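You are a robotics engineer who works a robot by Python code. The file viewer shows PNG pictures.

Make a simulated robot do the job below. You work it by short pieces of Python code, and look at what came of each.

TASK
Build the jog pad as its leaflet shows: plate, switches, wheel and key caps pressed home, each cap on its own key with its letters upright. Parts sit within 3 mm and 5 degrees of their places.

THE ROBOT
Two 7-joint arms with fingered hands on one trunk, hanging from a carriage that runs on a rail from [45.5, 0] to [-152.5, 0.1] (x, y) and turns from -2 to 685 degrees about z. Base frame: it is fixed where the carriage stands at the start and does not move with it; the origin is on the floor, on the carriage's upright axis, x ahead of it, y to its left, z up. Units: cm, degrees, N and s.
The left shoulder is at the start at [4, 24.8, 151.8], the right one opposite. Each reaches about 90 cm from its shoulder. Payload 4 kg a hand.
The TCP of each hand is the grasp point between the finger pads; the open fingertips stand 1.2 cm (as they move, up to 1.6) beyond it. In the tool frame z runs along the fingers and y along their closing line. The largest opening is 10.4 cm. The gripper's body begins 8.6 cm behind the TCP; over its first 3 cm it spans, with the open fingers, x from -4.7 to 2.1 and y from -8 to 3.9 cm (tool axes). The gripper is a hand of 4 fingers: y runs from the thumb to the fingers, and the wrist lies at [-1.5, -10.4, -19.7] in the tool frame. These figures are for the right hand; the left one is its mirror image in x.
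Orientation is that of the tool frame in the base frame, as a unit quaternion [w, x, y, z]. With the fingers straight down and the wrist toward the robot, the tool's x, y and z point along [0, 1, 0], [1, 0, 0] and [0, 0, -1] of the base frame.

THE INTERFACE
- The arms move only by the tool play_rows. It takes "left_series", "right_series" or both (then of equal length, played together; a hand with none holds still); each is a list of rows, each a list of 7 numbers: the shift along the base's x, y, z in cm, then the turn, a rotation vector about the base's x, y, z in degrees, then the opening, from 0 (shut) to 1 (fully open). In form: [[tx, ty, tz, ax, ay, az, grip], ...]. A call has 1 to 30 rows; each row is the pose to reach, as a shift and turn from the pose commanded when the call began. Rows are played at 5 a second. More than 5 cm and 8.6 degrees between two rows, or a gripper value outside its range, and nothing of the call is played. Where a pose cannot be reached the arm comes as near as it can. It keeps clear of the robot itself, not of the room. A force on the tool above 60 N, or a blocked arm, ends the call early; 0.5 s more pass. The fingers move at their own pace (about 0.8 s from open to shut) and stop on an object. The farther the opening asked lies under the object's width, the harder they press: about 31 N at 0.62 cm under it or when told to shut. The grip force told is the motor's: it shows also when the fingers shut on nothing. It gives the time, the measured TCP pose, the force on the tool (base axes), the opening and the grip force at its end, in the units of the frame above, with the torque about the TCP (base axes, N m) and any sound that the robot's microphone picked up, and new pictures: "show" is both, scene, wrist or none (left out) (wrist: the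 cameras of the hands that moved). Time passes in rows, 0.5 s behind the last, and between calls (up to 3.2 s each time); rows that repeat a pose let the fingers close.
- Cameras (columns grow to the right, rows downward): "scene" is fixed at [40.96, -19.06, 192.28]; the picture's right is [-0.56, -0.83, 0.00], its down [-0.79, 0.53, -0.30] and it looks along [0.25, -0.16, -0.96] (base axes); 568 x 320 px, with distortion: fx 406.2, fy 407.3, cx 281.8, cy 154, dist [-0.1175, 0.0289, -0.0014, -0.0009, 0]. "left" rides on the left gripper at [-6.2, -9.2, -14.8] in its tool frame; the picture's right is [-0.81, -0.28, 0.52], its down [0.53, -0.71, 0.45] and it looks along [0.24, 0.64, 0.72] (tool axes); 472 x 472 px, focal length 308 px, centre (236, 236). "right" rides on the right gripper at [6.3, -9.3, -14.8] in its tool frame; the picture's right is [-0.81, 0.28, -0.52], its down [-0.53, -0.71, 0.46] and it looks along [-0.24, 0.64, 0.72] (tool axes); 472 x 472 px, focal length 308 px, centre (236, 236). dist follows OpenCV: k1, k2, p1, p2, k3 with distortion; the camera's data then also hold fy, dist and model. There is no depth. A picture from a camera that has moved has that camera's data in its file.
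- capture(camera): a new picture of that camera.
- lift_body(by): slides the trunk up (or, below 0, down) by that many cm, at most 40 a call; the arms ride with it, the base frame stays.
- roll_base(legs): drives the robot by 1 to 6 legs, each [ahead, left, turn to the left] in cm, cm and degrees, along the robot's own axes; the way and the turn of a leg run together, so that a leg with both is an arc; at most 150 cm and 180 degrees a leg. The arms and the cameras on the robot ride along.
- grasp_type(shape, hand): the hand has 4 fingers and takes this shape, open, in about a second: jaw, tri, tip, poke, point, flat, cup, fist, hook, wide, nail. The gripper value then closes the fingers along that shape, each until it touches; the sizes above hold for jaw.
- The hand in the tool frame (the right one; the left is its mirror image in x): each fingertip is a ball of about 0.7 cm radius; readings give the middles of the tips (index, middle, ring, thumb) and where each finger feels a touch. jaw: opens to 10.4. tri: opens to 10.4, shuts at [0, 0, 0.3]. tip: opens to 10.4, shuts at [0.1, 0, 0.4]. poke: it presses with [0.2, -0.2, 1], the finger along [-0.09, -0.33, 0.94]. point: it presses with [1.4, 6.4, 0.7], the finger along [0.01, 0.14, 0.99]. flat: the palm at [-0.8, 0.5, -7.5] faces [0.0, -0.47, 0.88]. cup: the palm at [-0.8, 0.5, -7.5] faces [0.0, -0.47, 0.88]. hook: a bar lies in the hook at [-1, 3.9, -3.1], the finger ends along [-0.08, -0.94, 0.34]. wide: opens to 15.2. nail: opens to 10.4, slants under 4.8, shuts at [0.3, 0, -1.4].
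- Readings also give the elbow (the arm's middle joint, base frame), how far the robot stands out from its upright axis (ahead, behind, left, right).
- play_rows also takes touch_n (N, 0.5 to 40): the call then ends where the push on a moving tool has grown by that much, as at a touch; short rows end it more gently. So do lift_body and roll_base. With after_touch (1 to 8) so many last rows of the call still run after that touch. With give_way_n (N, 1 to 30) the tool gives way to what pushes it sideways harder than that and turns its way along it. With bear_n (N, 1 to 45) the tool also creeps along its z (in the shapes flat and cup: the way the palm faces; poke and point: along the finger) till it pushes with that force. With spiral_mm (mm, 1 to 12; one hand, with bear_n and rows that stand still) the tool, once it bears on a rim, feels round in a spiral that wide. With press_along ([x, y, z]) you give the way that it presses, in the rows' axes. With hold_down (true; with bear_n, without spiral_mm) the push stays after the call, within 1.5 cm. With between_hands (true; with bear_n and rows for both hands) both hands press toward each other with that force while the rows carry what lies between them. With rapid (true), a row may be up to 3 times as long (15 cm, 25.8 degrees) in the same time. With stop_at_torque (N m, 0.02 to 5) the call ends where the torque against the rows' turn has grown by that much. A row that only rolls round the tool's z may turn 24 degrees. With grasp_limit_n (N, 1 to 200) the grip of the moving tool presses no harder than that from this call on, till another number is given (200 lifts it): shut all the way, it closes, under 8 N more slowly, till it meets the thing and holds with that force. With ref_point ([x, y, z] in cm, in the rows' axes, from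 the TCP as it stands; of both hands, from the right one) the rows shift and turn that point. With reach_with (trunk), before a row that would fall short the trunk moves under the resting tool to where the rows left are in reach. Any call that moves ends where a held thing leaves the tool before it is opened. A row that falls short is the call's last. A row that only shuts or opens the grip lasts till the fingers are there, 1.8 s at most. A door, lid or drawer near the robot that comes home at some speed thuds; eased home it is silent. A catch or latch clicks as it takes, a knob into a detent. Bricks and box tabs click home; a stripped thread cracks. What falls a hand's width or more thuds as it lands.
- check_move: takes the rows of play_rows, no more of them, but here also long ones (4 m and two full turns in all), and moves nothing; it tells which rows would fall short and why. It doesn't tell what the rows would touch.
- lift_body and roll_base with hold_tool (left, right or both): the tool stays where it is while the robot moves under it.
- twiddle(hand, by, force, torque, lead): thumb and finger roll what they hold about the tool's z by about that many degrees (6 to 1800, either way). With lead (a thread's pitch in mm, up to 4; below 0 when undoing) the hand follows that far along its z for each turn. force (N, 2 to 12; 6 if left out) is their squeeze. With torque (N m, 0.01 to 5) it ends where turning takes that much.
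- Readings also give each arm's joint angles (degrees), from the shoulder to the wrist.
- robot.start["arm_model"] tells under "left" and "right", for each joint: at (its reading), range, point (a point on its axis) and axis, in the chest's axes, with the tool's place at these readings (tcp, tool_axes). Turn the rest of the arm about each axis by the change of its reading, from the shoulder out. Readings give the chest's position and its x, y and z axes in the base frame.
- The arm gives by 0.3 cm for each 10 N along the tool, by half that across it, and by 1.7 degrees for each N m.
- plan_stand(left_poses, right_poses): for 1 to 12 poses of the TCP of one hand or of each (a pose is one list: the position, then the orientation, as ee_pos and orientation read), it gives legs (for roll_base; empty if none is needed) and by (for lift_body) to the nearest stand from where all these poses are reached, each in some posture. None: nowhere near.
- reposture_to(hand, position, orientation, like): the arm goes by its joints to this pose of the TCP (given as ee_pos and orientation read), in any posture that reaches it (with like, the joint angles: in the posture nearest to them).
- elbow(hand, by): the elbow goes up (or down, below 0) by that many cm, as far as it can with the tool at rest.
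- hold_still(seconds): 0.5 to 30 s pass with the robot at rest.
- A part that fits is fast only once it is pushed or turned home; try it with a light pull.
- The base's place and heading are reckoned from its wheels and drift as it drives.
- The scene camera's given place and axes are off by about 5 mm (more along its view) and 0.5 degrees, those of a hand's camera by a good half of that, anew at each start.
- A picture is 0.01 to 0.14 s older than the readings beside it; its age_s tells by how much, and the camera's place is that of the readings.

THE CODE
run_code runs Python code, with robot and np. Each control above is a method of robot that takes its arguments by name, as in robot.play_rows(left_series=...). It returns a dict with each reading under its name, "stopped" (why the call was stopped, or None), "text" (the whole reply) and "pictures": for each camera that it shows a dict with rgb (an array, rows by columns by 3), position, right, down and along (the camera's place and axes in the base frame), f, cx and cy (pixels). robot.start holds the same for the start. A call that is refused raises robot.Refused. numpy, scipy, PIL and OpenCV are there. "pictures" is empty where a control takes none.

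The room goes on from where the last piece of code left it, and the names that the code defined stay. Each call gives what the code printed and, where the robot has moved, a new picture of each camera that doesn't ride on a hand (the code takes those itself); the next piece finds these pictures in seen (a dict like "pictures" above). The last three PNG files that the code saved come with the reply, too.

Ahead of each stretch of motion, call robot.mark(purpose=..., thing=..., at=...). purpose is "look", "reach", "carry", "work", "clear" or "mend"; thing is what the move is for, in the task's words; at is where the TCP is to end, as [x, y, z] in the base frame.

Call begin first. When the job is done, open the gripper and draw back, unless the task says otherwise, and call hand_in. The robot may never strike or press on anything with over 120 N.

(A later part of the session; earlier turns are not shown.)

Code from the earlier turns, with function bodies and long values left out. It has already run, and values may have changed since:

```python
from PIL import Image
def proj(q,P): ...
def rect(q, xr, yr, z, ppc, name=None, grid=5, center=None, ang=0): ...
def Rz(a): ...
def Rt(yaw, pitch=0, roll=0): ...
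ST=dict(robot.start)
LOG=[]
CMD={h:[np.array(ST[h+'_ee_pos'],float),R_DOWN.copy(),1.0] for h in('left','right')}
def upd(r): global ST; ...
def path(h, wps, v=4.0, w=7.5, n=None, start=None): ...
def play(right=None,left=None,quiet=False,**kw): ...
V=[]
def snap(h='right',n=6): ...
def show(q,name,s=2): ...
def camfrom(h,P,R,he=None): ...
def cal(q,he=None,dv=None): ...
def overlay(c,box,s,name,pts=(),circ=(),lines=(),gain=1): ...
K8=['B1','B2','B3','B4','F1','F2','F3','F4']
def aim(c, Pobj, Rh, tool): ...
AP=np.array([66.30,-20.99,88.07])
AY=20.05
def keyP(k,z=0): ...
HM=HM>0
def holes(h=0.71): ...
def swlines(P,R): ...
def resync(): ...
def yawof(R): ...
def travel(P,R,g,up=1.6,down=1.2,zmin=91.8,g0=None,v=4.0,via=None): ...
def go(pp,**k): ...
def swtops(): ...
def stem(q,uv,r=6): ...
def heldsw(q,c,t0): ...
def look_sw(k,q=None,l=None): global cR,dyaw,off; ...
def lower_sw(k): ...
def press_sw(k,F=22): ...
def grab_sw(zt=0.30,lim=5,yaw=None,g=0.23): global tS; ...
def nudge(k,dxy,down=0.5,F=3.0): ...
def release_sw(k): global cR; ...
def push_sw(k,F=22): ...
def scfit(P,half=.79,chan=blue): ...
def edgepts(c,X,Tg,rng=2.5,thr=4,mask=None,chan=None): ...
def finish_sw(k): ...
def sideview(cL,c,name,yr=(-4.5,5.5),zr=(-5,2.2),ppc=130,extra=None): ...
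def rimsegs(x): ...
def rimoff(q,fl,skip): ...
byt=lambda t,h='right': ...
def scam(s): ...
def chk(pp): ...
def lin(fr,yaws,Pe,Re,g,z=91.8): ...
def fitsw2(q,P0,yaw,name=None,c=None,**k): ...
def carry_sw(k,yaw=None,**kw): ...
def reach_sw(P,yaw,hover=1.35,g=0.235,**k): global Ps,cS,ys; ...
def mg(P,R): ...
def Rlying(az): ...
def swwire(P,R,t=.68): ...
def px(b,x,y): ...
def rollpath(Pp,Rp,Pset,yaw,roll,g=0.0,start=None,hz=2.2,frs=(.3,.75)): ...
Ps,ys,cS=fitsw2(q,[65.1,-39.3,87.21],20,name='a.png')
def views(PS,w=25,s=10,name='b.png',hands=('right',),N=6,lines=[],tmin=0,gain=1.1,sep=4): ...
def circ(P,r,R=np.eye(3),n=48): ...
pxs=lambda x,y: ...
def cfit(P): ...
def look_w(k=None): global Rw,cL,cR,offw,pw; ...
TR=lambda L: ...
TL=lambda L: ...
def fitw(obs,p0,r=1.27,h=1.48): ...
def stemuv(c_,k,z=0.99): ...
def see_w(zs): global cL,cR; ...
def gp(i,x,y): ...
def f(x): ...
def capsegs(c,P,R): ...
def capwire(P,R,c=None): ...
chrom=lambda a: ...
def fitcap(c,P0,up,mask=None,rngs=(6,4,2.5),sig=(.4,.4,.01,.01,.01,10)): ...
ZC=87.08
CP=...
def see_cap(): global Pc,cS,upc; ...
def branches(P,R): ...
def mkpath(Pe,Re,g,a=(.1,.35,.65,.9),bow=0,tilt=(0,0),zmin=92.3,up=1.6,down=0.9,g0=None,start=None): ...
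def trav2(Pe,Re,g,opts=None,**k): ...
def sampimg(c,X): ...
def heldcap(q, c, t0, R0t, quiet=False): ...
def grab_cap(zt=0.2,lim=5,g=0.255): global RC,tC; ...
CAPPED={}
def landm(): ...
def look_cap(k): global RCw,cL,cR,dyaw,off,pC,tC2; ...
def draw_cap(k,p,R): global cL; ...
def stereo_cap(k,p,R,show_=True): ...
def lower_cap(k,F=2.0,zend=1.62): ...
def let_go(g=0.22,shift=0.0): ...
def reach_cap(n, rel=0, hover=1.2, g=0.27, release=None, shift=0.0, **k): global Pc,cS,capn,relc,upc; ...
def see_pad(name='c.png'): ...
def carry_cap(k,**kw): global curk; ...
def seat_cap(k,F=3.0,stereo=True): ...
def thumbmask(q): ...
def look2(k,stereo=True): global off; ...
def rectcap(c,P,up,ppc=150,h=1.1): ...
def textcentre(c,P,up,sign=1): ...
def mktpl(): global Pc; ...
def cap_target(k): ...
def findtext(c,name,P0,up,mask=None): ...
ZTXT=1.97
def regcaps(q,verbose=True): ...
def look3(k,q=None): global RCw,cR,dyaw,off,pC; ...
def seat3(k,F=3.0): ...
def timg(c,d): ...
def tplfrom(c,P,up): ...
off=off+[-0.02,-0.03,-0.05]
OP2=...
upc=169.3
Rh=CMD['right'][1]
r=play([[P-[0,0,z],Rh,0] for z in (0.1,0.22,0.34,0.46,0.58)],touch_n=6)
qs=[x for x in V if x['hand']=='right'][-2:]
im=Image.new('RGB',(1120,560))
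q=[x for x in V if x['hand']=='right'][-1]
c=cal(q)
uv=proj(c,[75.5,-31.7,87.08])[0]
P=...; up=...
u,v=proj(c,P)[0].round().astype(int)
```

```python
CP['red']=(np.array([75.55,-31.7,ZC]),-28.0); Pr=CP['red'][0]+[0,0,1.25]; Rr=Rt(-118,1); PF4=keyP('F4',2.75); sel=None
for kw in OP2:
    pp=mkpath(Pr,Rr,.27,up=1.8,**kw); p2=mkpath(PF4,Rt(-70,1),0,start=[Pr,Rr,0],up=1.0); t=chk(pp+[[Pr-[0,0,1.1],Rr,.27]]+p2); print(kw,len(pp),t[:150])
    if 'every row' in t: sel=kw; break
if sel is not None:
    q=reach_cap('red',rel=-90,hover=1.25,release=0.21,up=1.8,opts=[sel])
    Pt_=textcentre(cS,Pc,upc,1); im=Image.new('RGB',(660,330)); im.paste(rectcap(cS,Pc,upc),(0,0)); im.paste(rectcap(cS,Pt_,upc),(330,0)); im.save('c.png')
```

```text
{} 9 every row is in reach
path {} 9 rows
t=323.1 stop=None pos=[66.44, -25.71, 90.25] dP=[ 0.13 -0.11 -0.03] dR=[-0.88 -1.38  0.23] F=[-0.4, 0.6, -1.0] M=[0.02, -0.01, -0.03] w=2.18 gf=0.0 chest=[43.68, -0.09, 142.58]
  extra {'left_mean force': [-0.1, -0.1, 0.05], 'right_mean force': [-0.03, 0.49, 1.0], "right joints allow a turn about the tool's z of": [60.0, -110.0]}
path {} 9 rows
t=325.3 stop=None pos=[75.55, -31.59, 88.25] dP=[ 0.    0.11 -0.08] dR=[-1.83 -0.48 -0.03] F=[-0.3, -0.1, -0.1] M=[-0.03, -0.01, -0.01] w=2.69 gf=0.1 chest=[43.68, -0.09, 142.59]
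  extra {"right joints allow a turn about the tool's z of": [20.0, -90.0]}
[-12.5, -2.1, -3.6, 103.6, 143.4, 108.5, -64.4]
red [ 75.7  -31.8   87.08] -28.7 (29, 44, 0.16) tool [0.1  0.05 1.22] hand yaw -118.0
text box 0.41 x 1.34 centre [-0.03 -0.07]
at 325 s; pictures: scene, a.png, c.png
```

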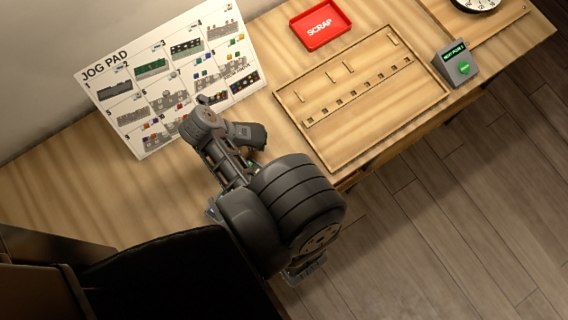

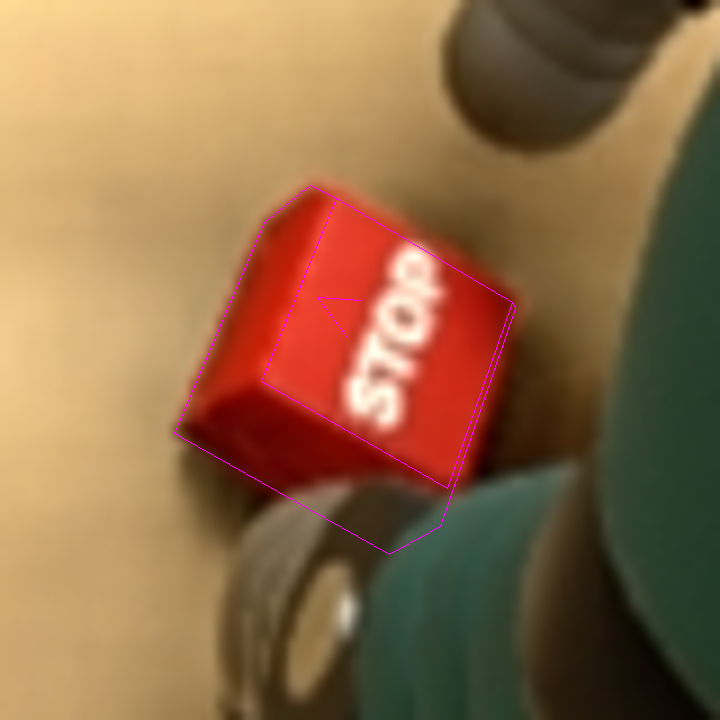

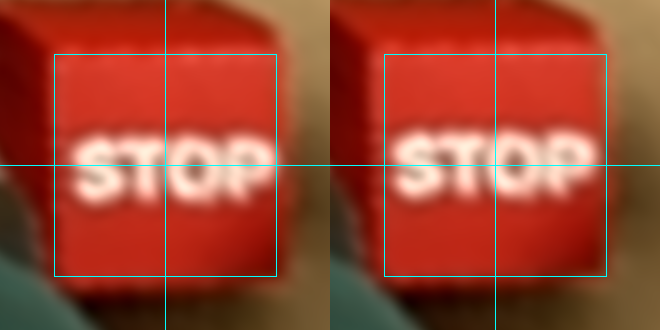

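```python
if grab_cap(zt=0.16):
    P,Rh=cap_target('F4'); curk='F4'; pp=None
    for kw in OP2:
        p_=mkpath(P,Rh,0.0,up=2.4,down=0.9,**kw); t=chk(p_+[[P-[0,0,1],Rh,0]]); print(kw,t[:120])
        if 'every row' in t: pp=p_; break
    print([(x[0].round(1).tolist()) for x in p_])
    if pp:
        robot.mark(purpose='carry',thing='red key cap',at=(P-[0,0,.65]).round(2).tolist())
        r=play(pp); print(ST['right_joint angles'],ST['right_elbow']); look3('F4')
```

```text
text box 0.41 x 1.34 centre [-0.03 -0.07]
t=327.2 stop=None pos=[75.55, -31.8, 87.29] dP=[0.03 0.08 0.02] dR=[-1.58 -0.41  0.18] F=[0.9, 0.8, 3.6] M=[0.04, -0.04, 0.04] w=1.26 gf=5.1 chest=[43.69, -0.09, 142.58]
  extra {'right_touch': [[0.06, 0.81, 0.34], None, None, [0.08, -1.22, 0.72]], "right joints allow a turn about the tool's z of": [30.0, -90.0]}
expected [0.13 0.02 0.15] [0.04, 1.32, 0.37] [0.05, -1.49, 0.32]
held [ 0.08 -0.07  0.15] dyaw 1.3 unexplained 0.02 n 566
ok True
{} every row is in reach
[[75.5, -31.9, 89.1], [73.9, -31.3, 92.3], [73.0, -30.9, 92.3], [72.1, -30.5, 92.3], [70.9, -30.1, 92.3], [70.0, -29.7, 92.3], [69.1, -29.4, 92.3], [67.3, -28.7, 91.4], [67.3, -28.7, 90.7]]
t=329.4 stop=None pos=[67.34, -28.66, 90.59] dP=[ 0.07  0.01 -0.08] dR=[-0.91 -1.25  0.38] F=[-0.5, 1.0, 0.1] M=[0.02, -0.01, -0.06] w=1.0 gf=5.2 chest=[43.69, -0.08, 142.55]
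  extra {'right_touch': [[-0.01, 0.9, 0.61], None, None, [0.03, -0.97, 0.36]], "right joints allow a turn about the tool's z of": [50.0, -110.0]}
[-39.7, 15.4, -16.8, 127.1, 143.4, 87.3, -83.8] [29.63, -32.68, 116.72]
  B3 yellow [ 0.22 -0.13  0.  ] dyaw -2.2 e 0.11
  B4 green [ 0.22 -0.12  0.  ] dyaw -0.2 e 0.05
  F3 white [ 0.17 -0.1   0.  ] dyaw -0.4 e 0.18
reg [ 0.24  0.    0.08  0.01  0.02 -0.04] text px [-0.01  0.36  0.27 -0.04 -0.26 -0.33] edges 34
held [ 0.12 -0.02  0.15] dyaw 0.6 unexplained 0.05 n 576
dz 0.22 off [-0.09  0.02  2.55] dyaw 1.0
at 329 s; pictures: scene, a.png
```

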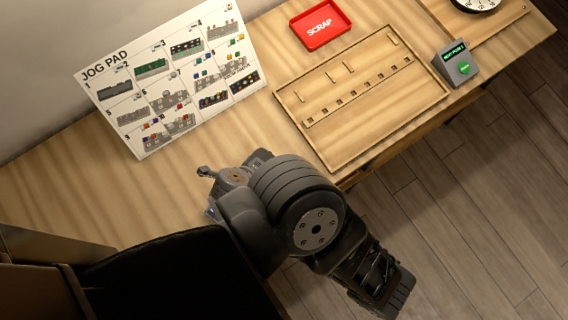

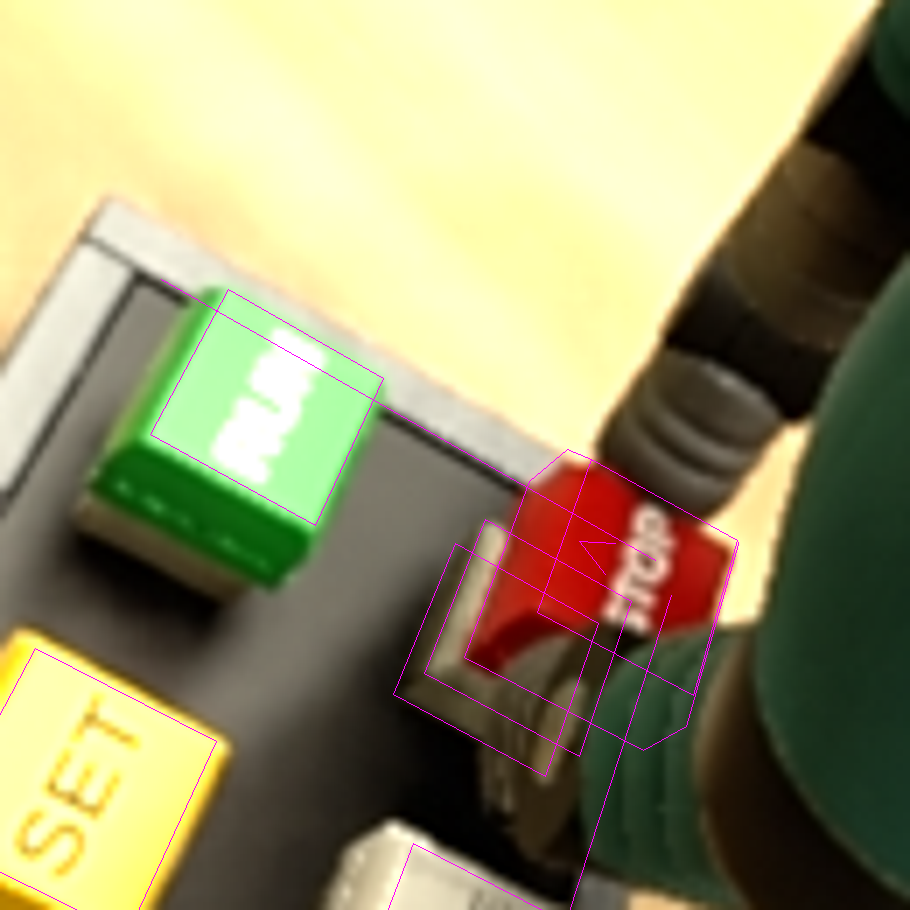

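```python
off=off+[-0.01,-0.02,-0.03]; seat3('F4',F=4)
```

```text
t=331.5 stop=stopped in row 7 (right hand): the force on the tool changed by as much as was asked; the commanded pose now lies on the row's line, as far along as the tool got pos=[67.42, -28.59, 90.12] dP=[0. 0. 0.] dR=[-0.8  -1.22  0.49] F=[-0.2, 0.6, 2.2] M=[0.0, 0.03, 0.02] w=1.06 gf=4.5 chest=[43.68, -0.1, 142.55]
  extra {'right_touch': [[-0.06, 0.76, 0.38], None, None, [0.01, -1.02, 0.42]], "right joints allow a turn about the tool's z of": [50.0, -110.0], 'heard': 'snap', 'stopped in row 7 (right hand)': "the force on the tool changed by as much as was asked; the commanded pose now lies on the row's line, as far along as the tool got"}
  B3 yellow [-0.63 -0.13  0.  ] dyaw -0.7 e 0.14
  B4 green [ 0.2  -0.03  0.  ] dyaw -0.1 e 0.05
  F3 white [ 0.14 -0.01  0.  ] dyaw -0.2 e 0.17
reg [-0.43 -0.52 -0.57  0.7  -1.43  3.94] text px [-7.43 -1.67  2.87  3.69  5.4  -1.84] edges 28
held [ 0.09 -0.07  0.15] dyaw -1.0 unexplained 0.03 n 579
dz -0.48 off [0.08 0.06 2.04] dyaw -5.3
snap True
at 332 s; pictures: scene, a.png
```

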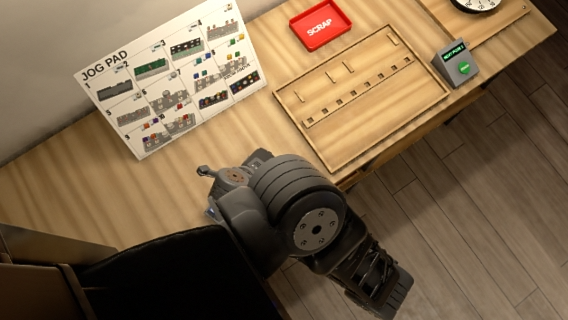

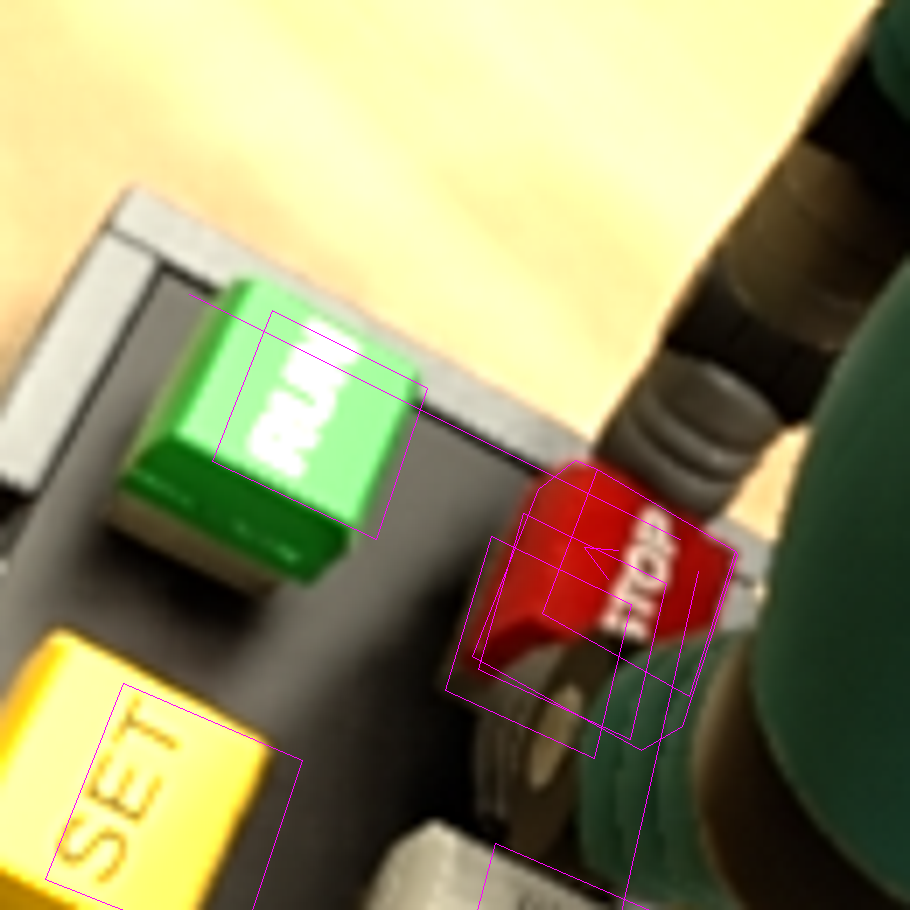

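```python
cor=np.array([AP+Rz(AY)@[a,b,1.5] for a in(-3,3) for b in(-9.2,9.2)]+[keyP(k,2) for k in K8])
for Pe,y in [([74,-36,100],20),([76,-36,98],30),([72,-38,98],45),([72,-36,100],60),([70,-36,100],80),([74,-34,100],0),([72,-38,102],30),([70,-38,100],20)]:
    cc=camfrom('right',np.array(Pe,float),Rt(y,1),None); uv=proj(cc,cor); vis=[(0<u<472 and 0<v<472 and not HM[int(v),int(u)]) for u,v in uv]
    P0,R0,_=CMD['right']; pp=path('right',[(P0+[0,0,2],R0,.2),(np.r_[(P0+(np.array(Pe)-P0)*.3)[:2],95],Rt(-70+(y+70)*.25,1),.5),(Pe,Rt(y,1),1.0)])
    print(Pe,y,sum(vis),uv[:4].round().tolist(),np.linalg.norm(cc['position']-AP).round(),chk(pp)[:90])
```

```text
[74, -36, 100] 20 5 [[37.0, 353.0], [-306.0, 198.0], [89.0, 280.0], [-175.0, 138.0]] 30.0 right hand would fall short: row 7, 8, 9, 10, 11, 12, 13, 14 (row 7: joint 5 at its end (1
[76, -36, 98] 30 5 [[5.0, 340.0], [-295.0, 126.0], [81.0, 271.0], [-150.0, 91.0]] 29.0 right hand would fall short: row 8, 9, 10, 11, 12, 13, 14, 15, 16 (row 8: joint 5 at its e
[72, -38, 98] 45 9 [[80.0, 256.0], [-62.0, 67.0], [145.0, 224.0], [22.0, 63.0]] 32.0 right hand would fall short: row 8, 9, 10, 11 (row 8: joint 5 at its end (1 is at the shou
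[72, -36, 100] 60 12 [[100.0, 271.0], [33.0, 97.0], [165.0, 253.0], [98.0, 101.0]] 33.0 right hand would fall short: row 9 (row 9: joint 5 at its end (1 is at the shoulder); shor
[70, -36, 100] 80 12 [[148.0, 264.0], [142.0, 115.0], [208.0, 268.0], [190.0, 130.0]] 35.0 every row is in reach
[74, -34, 100] 0 5 [[75.0, 415.0], [-446.0, 418.0], [95.0, 323.0], [-307.0, 274.0]] 28.0 right hand would fall short: row 7, 8, 9, 10, 11, 12 (row 7: joint 5 at its end (1 is at t
[72, -38, 102] 30 6 [[54.0, 299.0], [-161.0, 137.0], [107.0, 249.0], [-69.0, 108.0]] 33.0 right hand would fall short: row 7, 8, 9, 10, 11, 12, 13, 14, 15, 16 (row 7: joint 5 at it
[70, -38, 100] 20 6 [[71.0, 294.0], [-214.0, 146.0], [114.0, 236.0], [-115.0, 102.0]] 31.0 right hand would fall short: row 7, 8, 9, 10, 11 (row 7: joint 5 at its end (1 is at the s
at 332 s; pictures: scene
```

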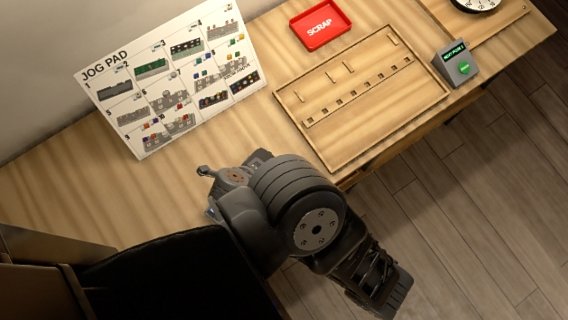

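```python
def retreat(Pe,y):
    P0,R0,_=CMD['right']; return path('right',[(P0+[0,0,2],R0,.2),(np.r_[(P0+(np.array(Pe)-P0)*.3)[:2],95],Rt(-70+(y+70)*.25,1),.5),(Pe,Rt(y,1),1.0)])
for Pe,y in [([61,-24,100],-70),([60,-26,99],-70),([60,-28,100],-70),([60,-28,100],-55),([58,-28,100],-50),([58,-30,100],-40),([62,-26,102],-70),([57,-30,100],-20)]:
    cc=camfrom('right',np.array(Pe,float),Rt(y,1),None); uv=proj(cc,cor); vis=[(0<u<472 and 0<v<472 and not HM[int(v),int(u)]) for u,v in uv]
    print(Pe,y,sum(vis),uv[:4].round().tolist(),np.linalg.norm(cc['position']-AP).round(),chk(retreat(Pe,y))[:110])
```

```text
[61, -24, 100] -70 10 [[176.0, 243.0], [51.0, 470.0], [121.0, 209.0], [-54.0, 431.0]] 28.0 right hand would fall short: row 5 (row 5: joint 4 at its end (1 is at the shoulder); short by 1.2 cm and 0.0 
[60, -26, 99] -70 8 [[158.0, 241.0], [3.0, 496.0], [97.0, 204.0], [-121.0, 455.0]] 27.0 right hand would fall short: row 5 (row 5: joint 4 at its end (1 is at the shoulder); short by 1.3 cm and 0.0 
[60, -28, 100] -70 7 [[138.0, 257.0], [-38.0, 534.0], [75.0, 220.0], [-172.0, 496.0]] 27.0 right hand would fall short: row 4, 5 (row 4: joint 4 at its end (1 is at the shoulder); short by 1.2 cm and 0
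[60, -28, 100] -55 7 [[158.0, 255.0], [-74.0, 468.0], [110.0, 209.0], [-167.0, 391.0]] 28.0 right hand would fall short: row 4, 5 (row 4: joint 4 at its end (1 is at the shoulder); short by 2.0 cm and 3
[58, -28, 100] -50 6 [[157.0, 237.0], [-88.0, 406.0], [114.0, 189.0], [-163.0, 323.0]] 29.0 right hand would fall short: row 4, 5 (row 4: joint 4 at its end (1 is at the shoulder); short by 3.0 cm and 5
[58, -30, 100] -40 6 [[153.0, 240.0], [-134.0, 367.0], [119.0, 189.0], [-181.0, 273.0]] 29.0 right hand would fall short: row 4, 5, 6 (row 4: joint 4 at its end (1 is at the shoulder); short by 1.6 cm an
[62, -26, 102] -70 9 [[162.0, 270.0], [28.0, 512.0], [106.0, 237.0], [-78.0, 477.0]] 29.0 right hand would fall short: row 4, 5 (row 4: joint 4 at its end (1 is at the shoulder); short by 1.7 cm and 0
[57, -30, 100] -20 8 [[184.0, 237.0], [-74.0, 253.0], [170.0, 186.0], [-72.0, 175.0]] 31.0 right hand would fall short: row 5, 6, 7, 8, 9 (row 5: joint 4 at its end (1 is at the shoulder); short by 0.7
at 332 s; pictures: scene
```

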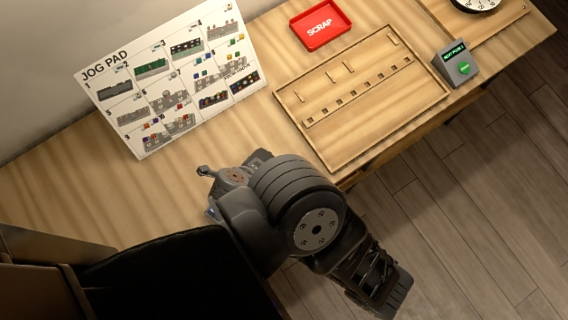

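```python
P0,R0,_=CMD['right']; P0=P0.copy(); Ps_=P0+R0@[0,.14,0]; Pe=np.array([63.5,-22.5,93.8])
cc=camfrom('right',Pe+[0,0,10],R0,None); uv=proj(cc,cor); print(sum((0<u<472 and 0<v<472 and not HM[int(v),int(u)]) for u,v in uv),uv[:4].round().tolist())
pp=[[Ps_,R0,0.2]]+path('right',[(Ps_+[0,0,2],R0,.2),(Ps_+(Pe-Ps_)*.35+[0,0,2.1],R0,.55),(Pe,R0,1.0)],start=[Ps_,R0,.2],v=2.5)
t=chk(pp); print(t,[(x[0].round(1).tolist(),round(x[2],2)) for x in pp])
if 'every row' in t:
    robot.mark(purpose='clear',thing='red key cap',at=(Pe+[0,0,10]).tolist())
    play(pp[:1]); r=play(pp[1:])
    r=upd(robot.lift_body(by=10)); print(r['stopped'],r['right_ee_pos'],r['left_ee_pos'],r['right_width'])
    for h in('right','left'): CMD[h][0]=CMD[h][0]+[0,0,10]
    q=snap(n=8); show(q,'a.png'); l=snap('left',8); show(l,'b.png')
```

```text
12 [[186.0, 266.0], [94.0, 470.0], [136.0, 239.0], [10.0, 442.0]]
every row is in reach [([67.5, -28.7, 90.1], 0.2), ([67.5, -28.7, 91.4], np.float64(0.2)), ([66.9, -27.8, 93.1], np.float64(0.39)), ([65.4, -25.6, 93.6], np.float64(0.67)), ([64.2, -23.6, 93.8], np.float64(0.89)), ([63.5, -22.5, 93.8], np.float64(1.0))]
t=332.2 stop=None pos=[67.28, -28.88, 90.02] dP=[-0.18 -0.16 -0.1 ] dR=[-0.8  -1.22  0.49] F=[0.1, 0.7, 0.1] M=[0.03, -0.02, 0.0] w=1.36 gf=0.1 chest=[43.68, -0.08, 142.54]
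  extra {'right_touch': [None, None, None, [-0.03, -1.2, 0.46]], "right joints allow a turn about the tool's z of": [50.0, -110.0]}
t=333.8 stop=None pos=[63.41, -22.58, 93.74] dP=[-0.09 -0.08 -0.06] dR=[-0.8  -1.22  0.37] F=[-0.8, -1.2, 0.0] M=[-0.01, -0.02, -0.03] w=9.07 gf=0.1 chest=[43.68, -0.1, 142.55]
  extra {"right joints allow a turn about the tool's z of": [40.0, -110.0]}
None [63.49, -22.62, 103.67] [70.72, 22.02, 107.56] 9.08
at 342 s; pictures: scene, a.png, b.png
```

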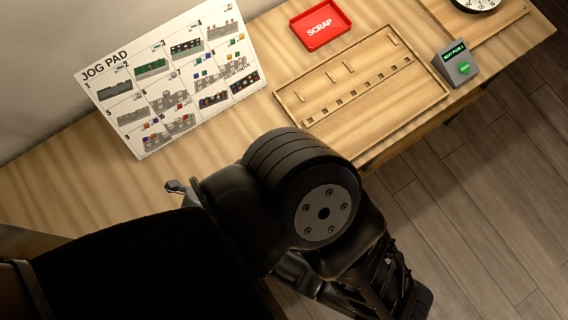

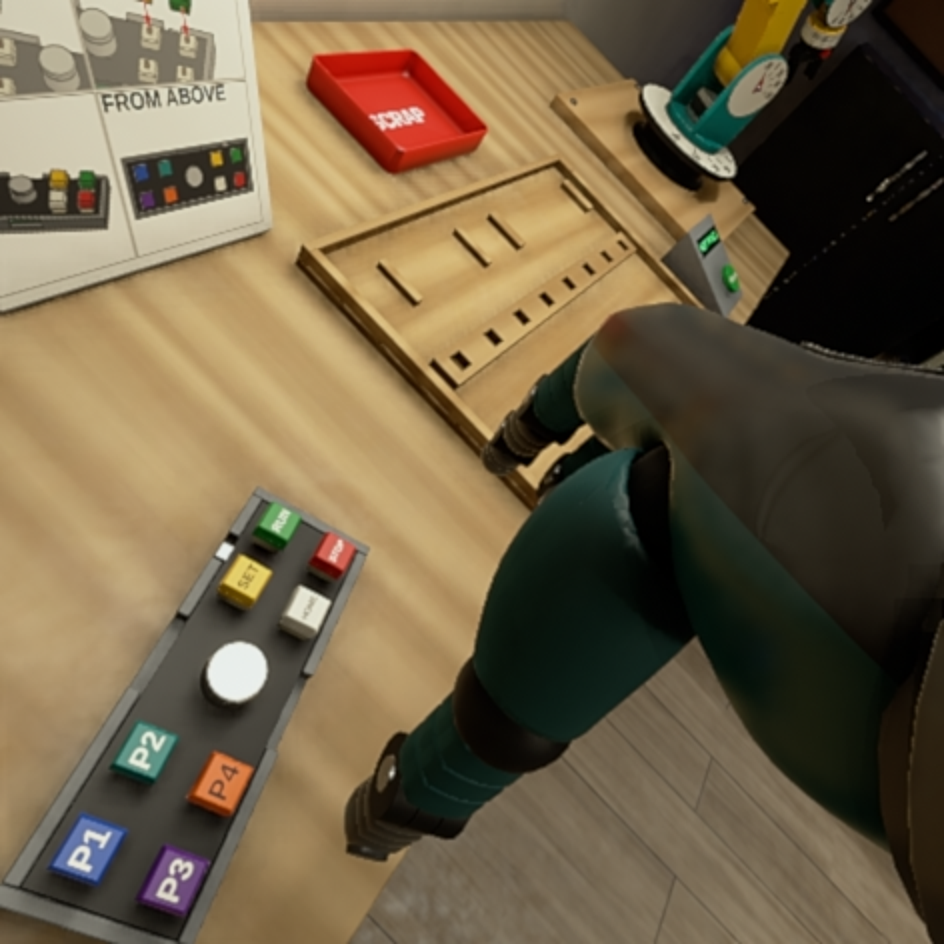

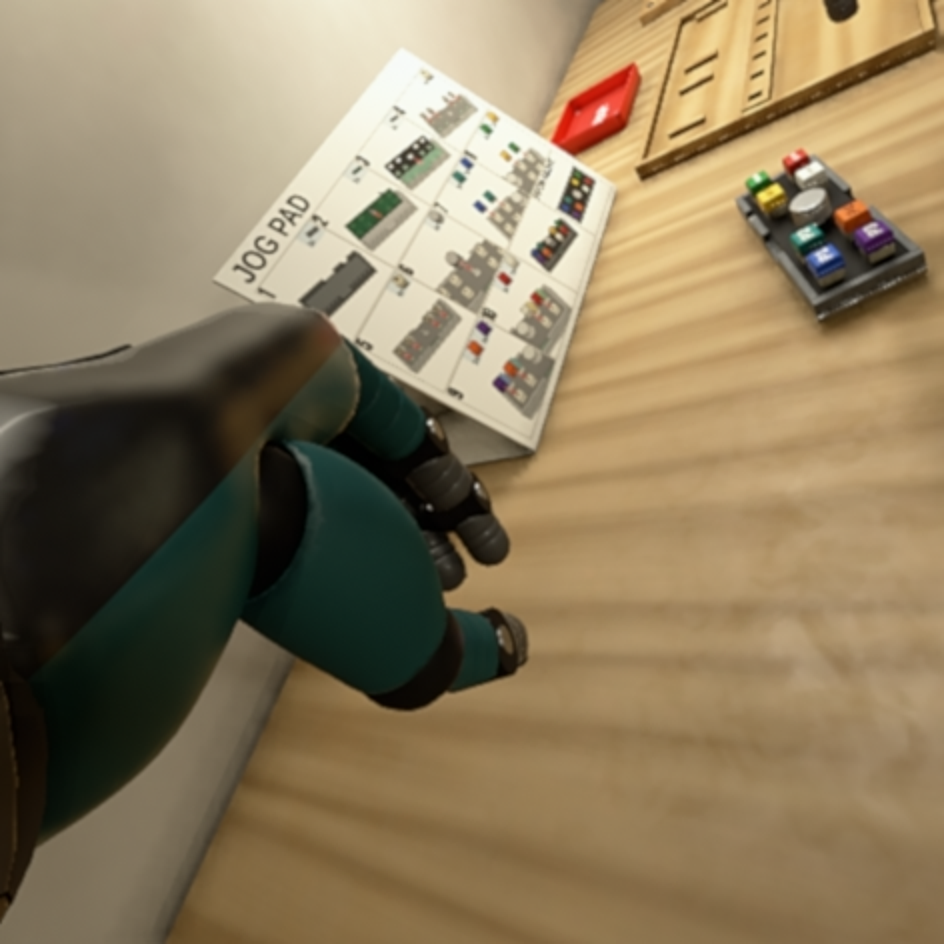

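```python
curk=None; c=cal(q); out={}
for j,n in CAPPED.items():
    p,dy,e=findtext(c,n,keyP(j,ZTXT)+Rz(AY)@[0.15,0,0],AY,None); out[j]=Rz(-AY)@(p-keyP(j,ZTXT)); print(j,n,out[j][:2],'dyaw %.1f e %.2f'%(dy,e))
m=np.median(list(out.values()),axis=0); print('common shift',m,'residuals',{j:(v-m)[:2].round(2).tolist() for j,v in out.items()})
rect(c,(-4.5,4.5),(-10.5,10.5),AP[2]+ZTXT,65,'a.png',grid=0,center=AP+Rz(AY)@m,ang=AY)
l_=V[-1]; overlay(cal(l_),(355,60,470,175),8,'b.png',gain=1.1)
overlay(c,(40,55,135,115),10,'c.png',gain=1.1)
```

```text
B1 blue [ 0.17 -0.04] dyaw -0.0 e 0.03
B2 teal [ 0.17 -0.05] dyaw 0.6 e 0.02
B3 yellow [ 0.18 -0.05] dyaw -2.5 e 0.13
B4 green [ 0.19 -0.04] dyaw 0.3 e 0.05
F1 purple [ 0.15 -0.03] dyaw -0.7 e 0.03
F2 orange [ 0.15 -0.06] dyaw -0.9 e 0.05
F3 white [ 0.13 -0.03] dyaw 0.4 e 0.20
F4 red [ 0.14 -0.06] dyaw -1.8 e 0.05
common shift [ 0.16 -0.04  0.  ] residuals {'B1': [0.01, 0.01], 'B2': [0.01, -0.0], 'B3': [0.02, -0.01], 'B4': [0.03, 0.0], 'F1': [-0.01, 0.01], 'F2': [-0.01, -0.02], 'F3': [-0.03, 0.01], 'F4': [-0.02, -0.01]}
at 342 s; pictures: a.png, b.png, c.png
```

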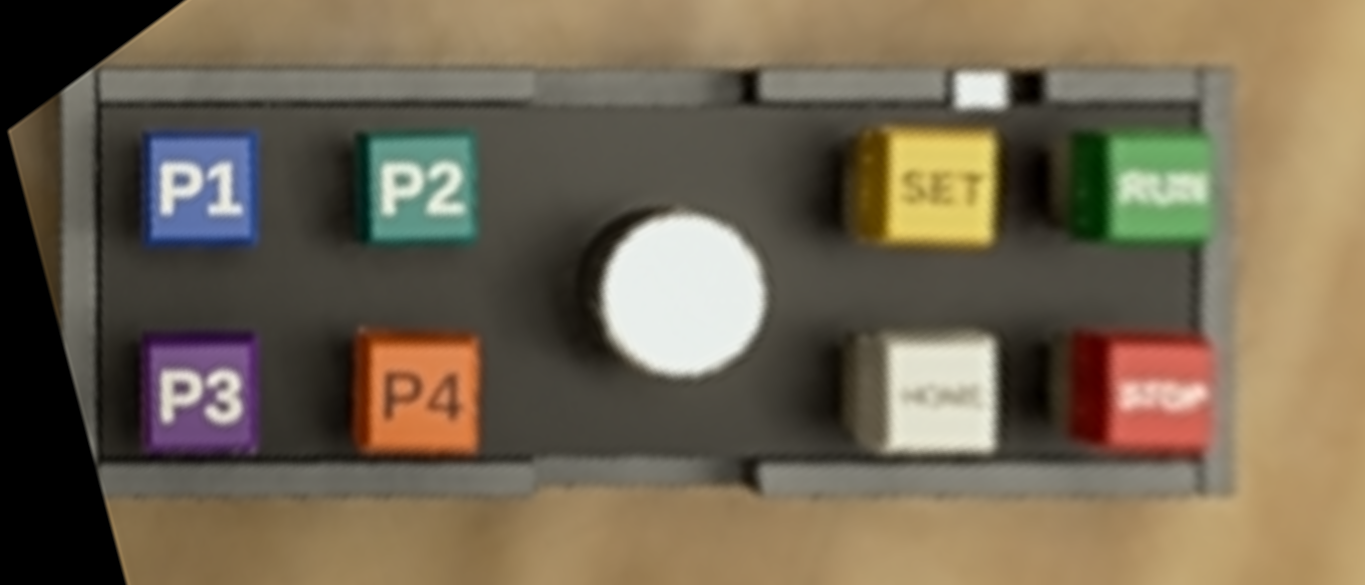

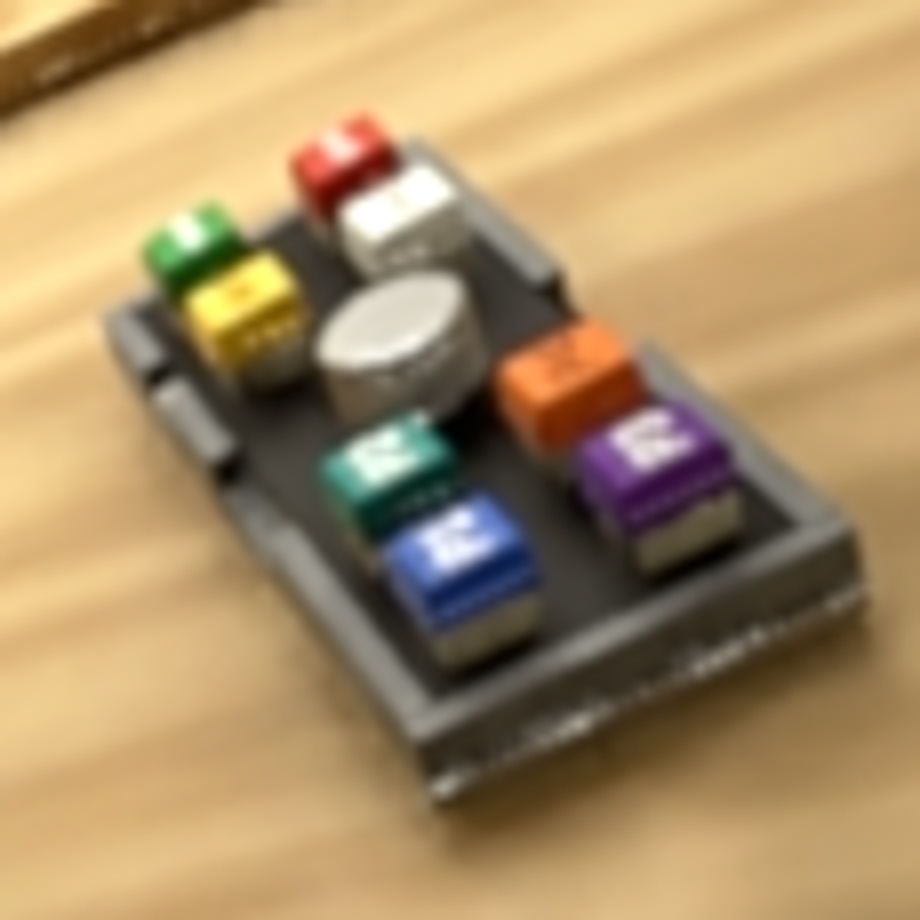

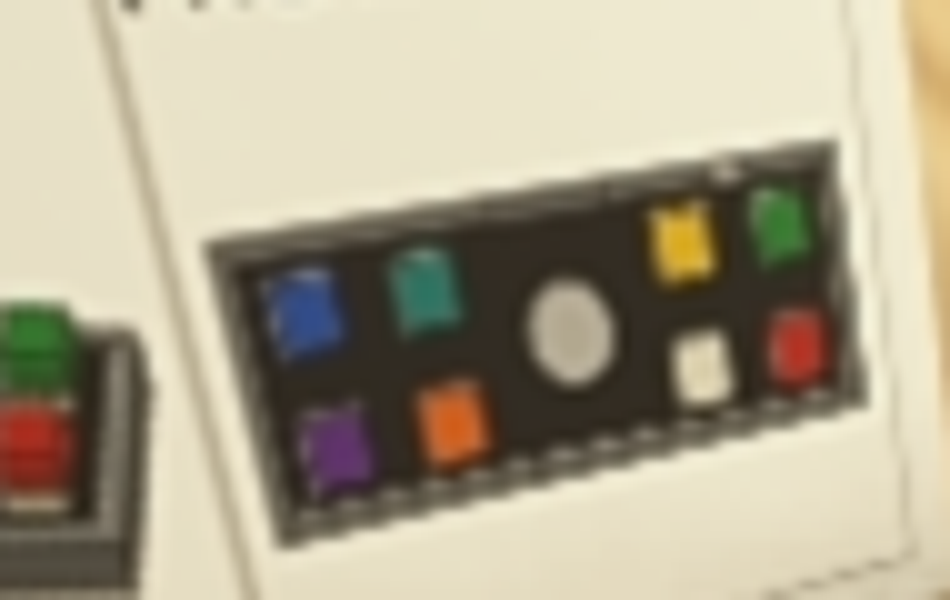

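Request:
hand_in()

```text
Handed in.
```

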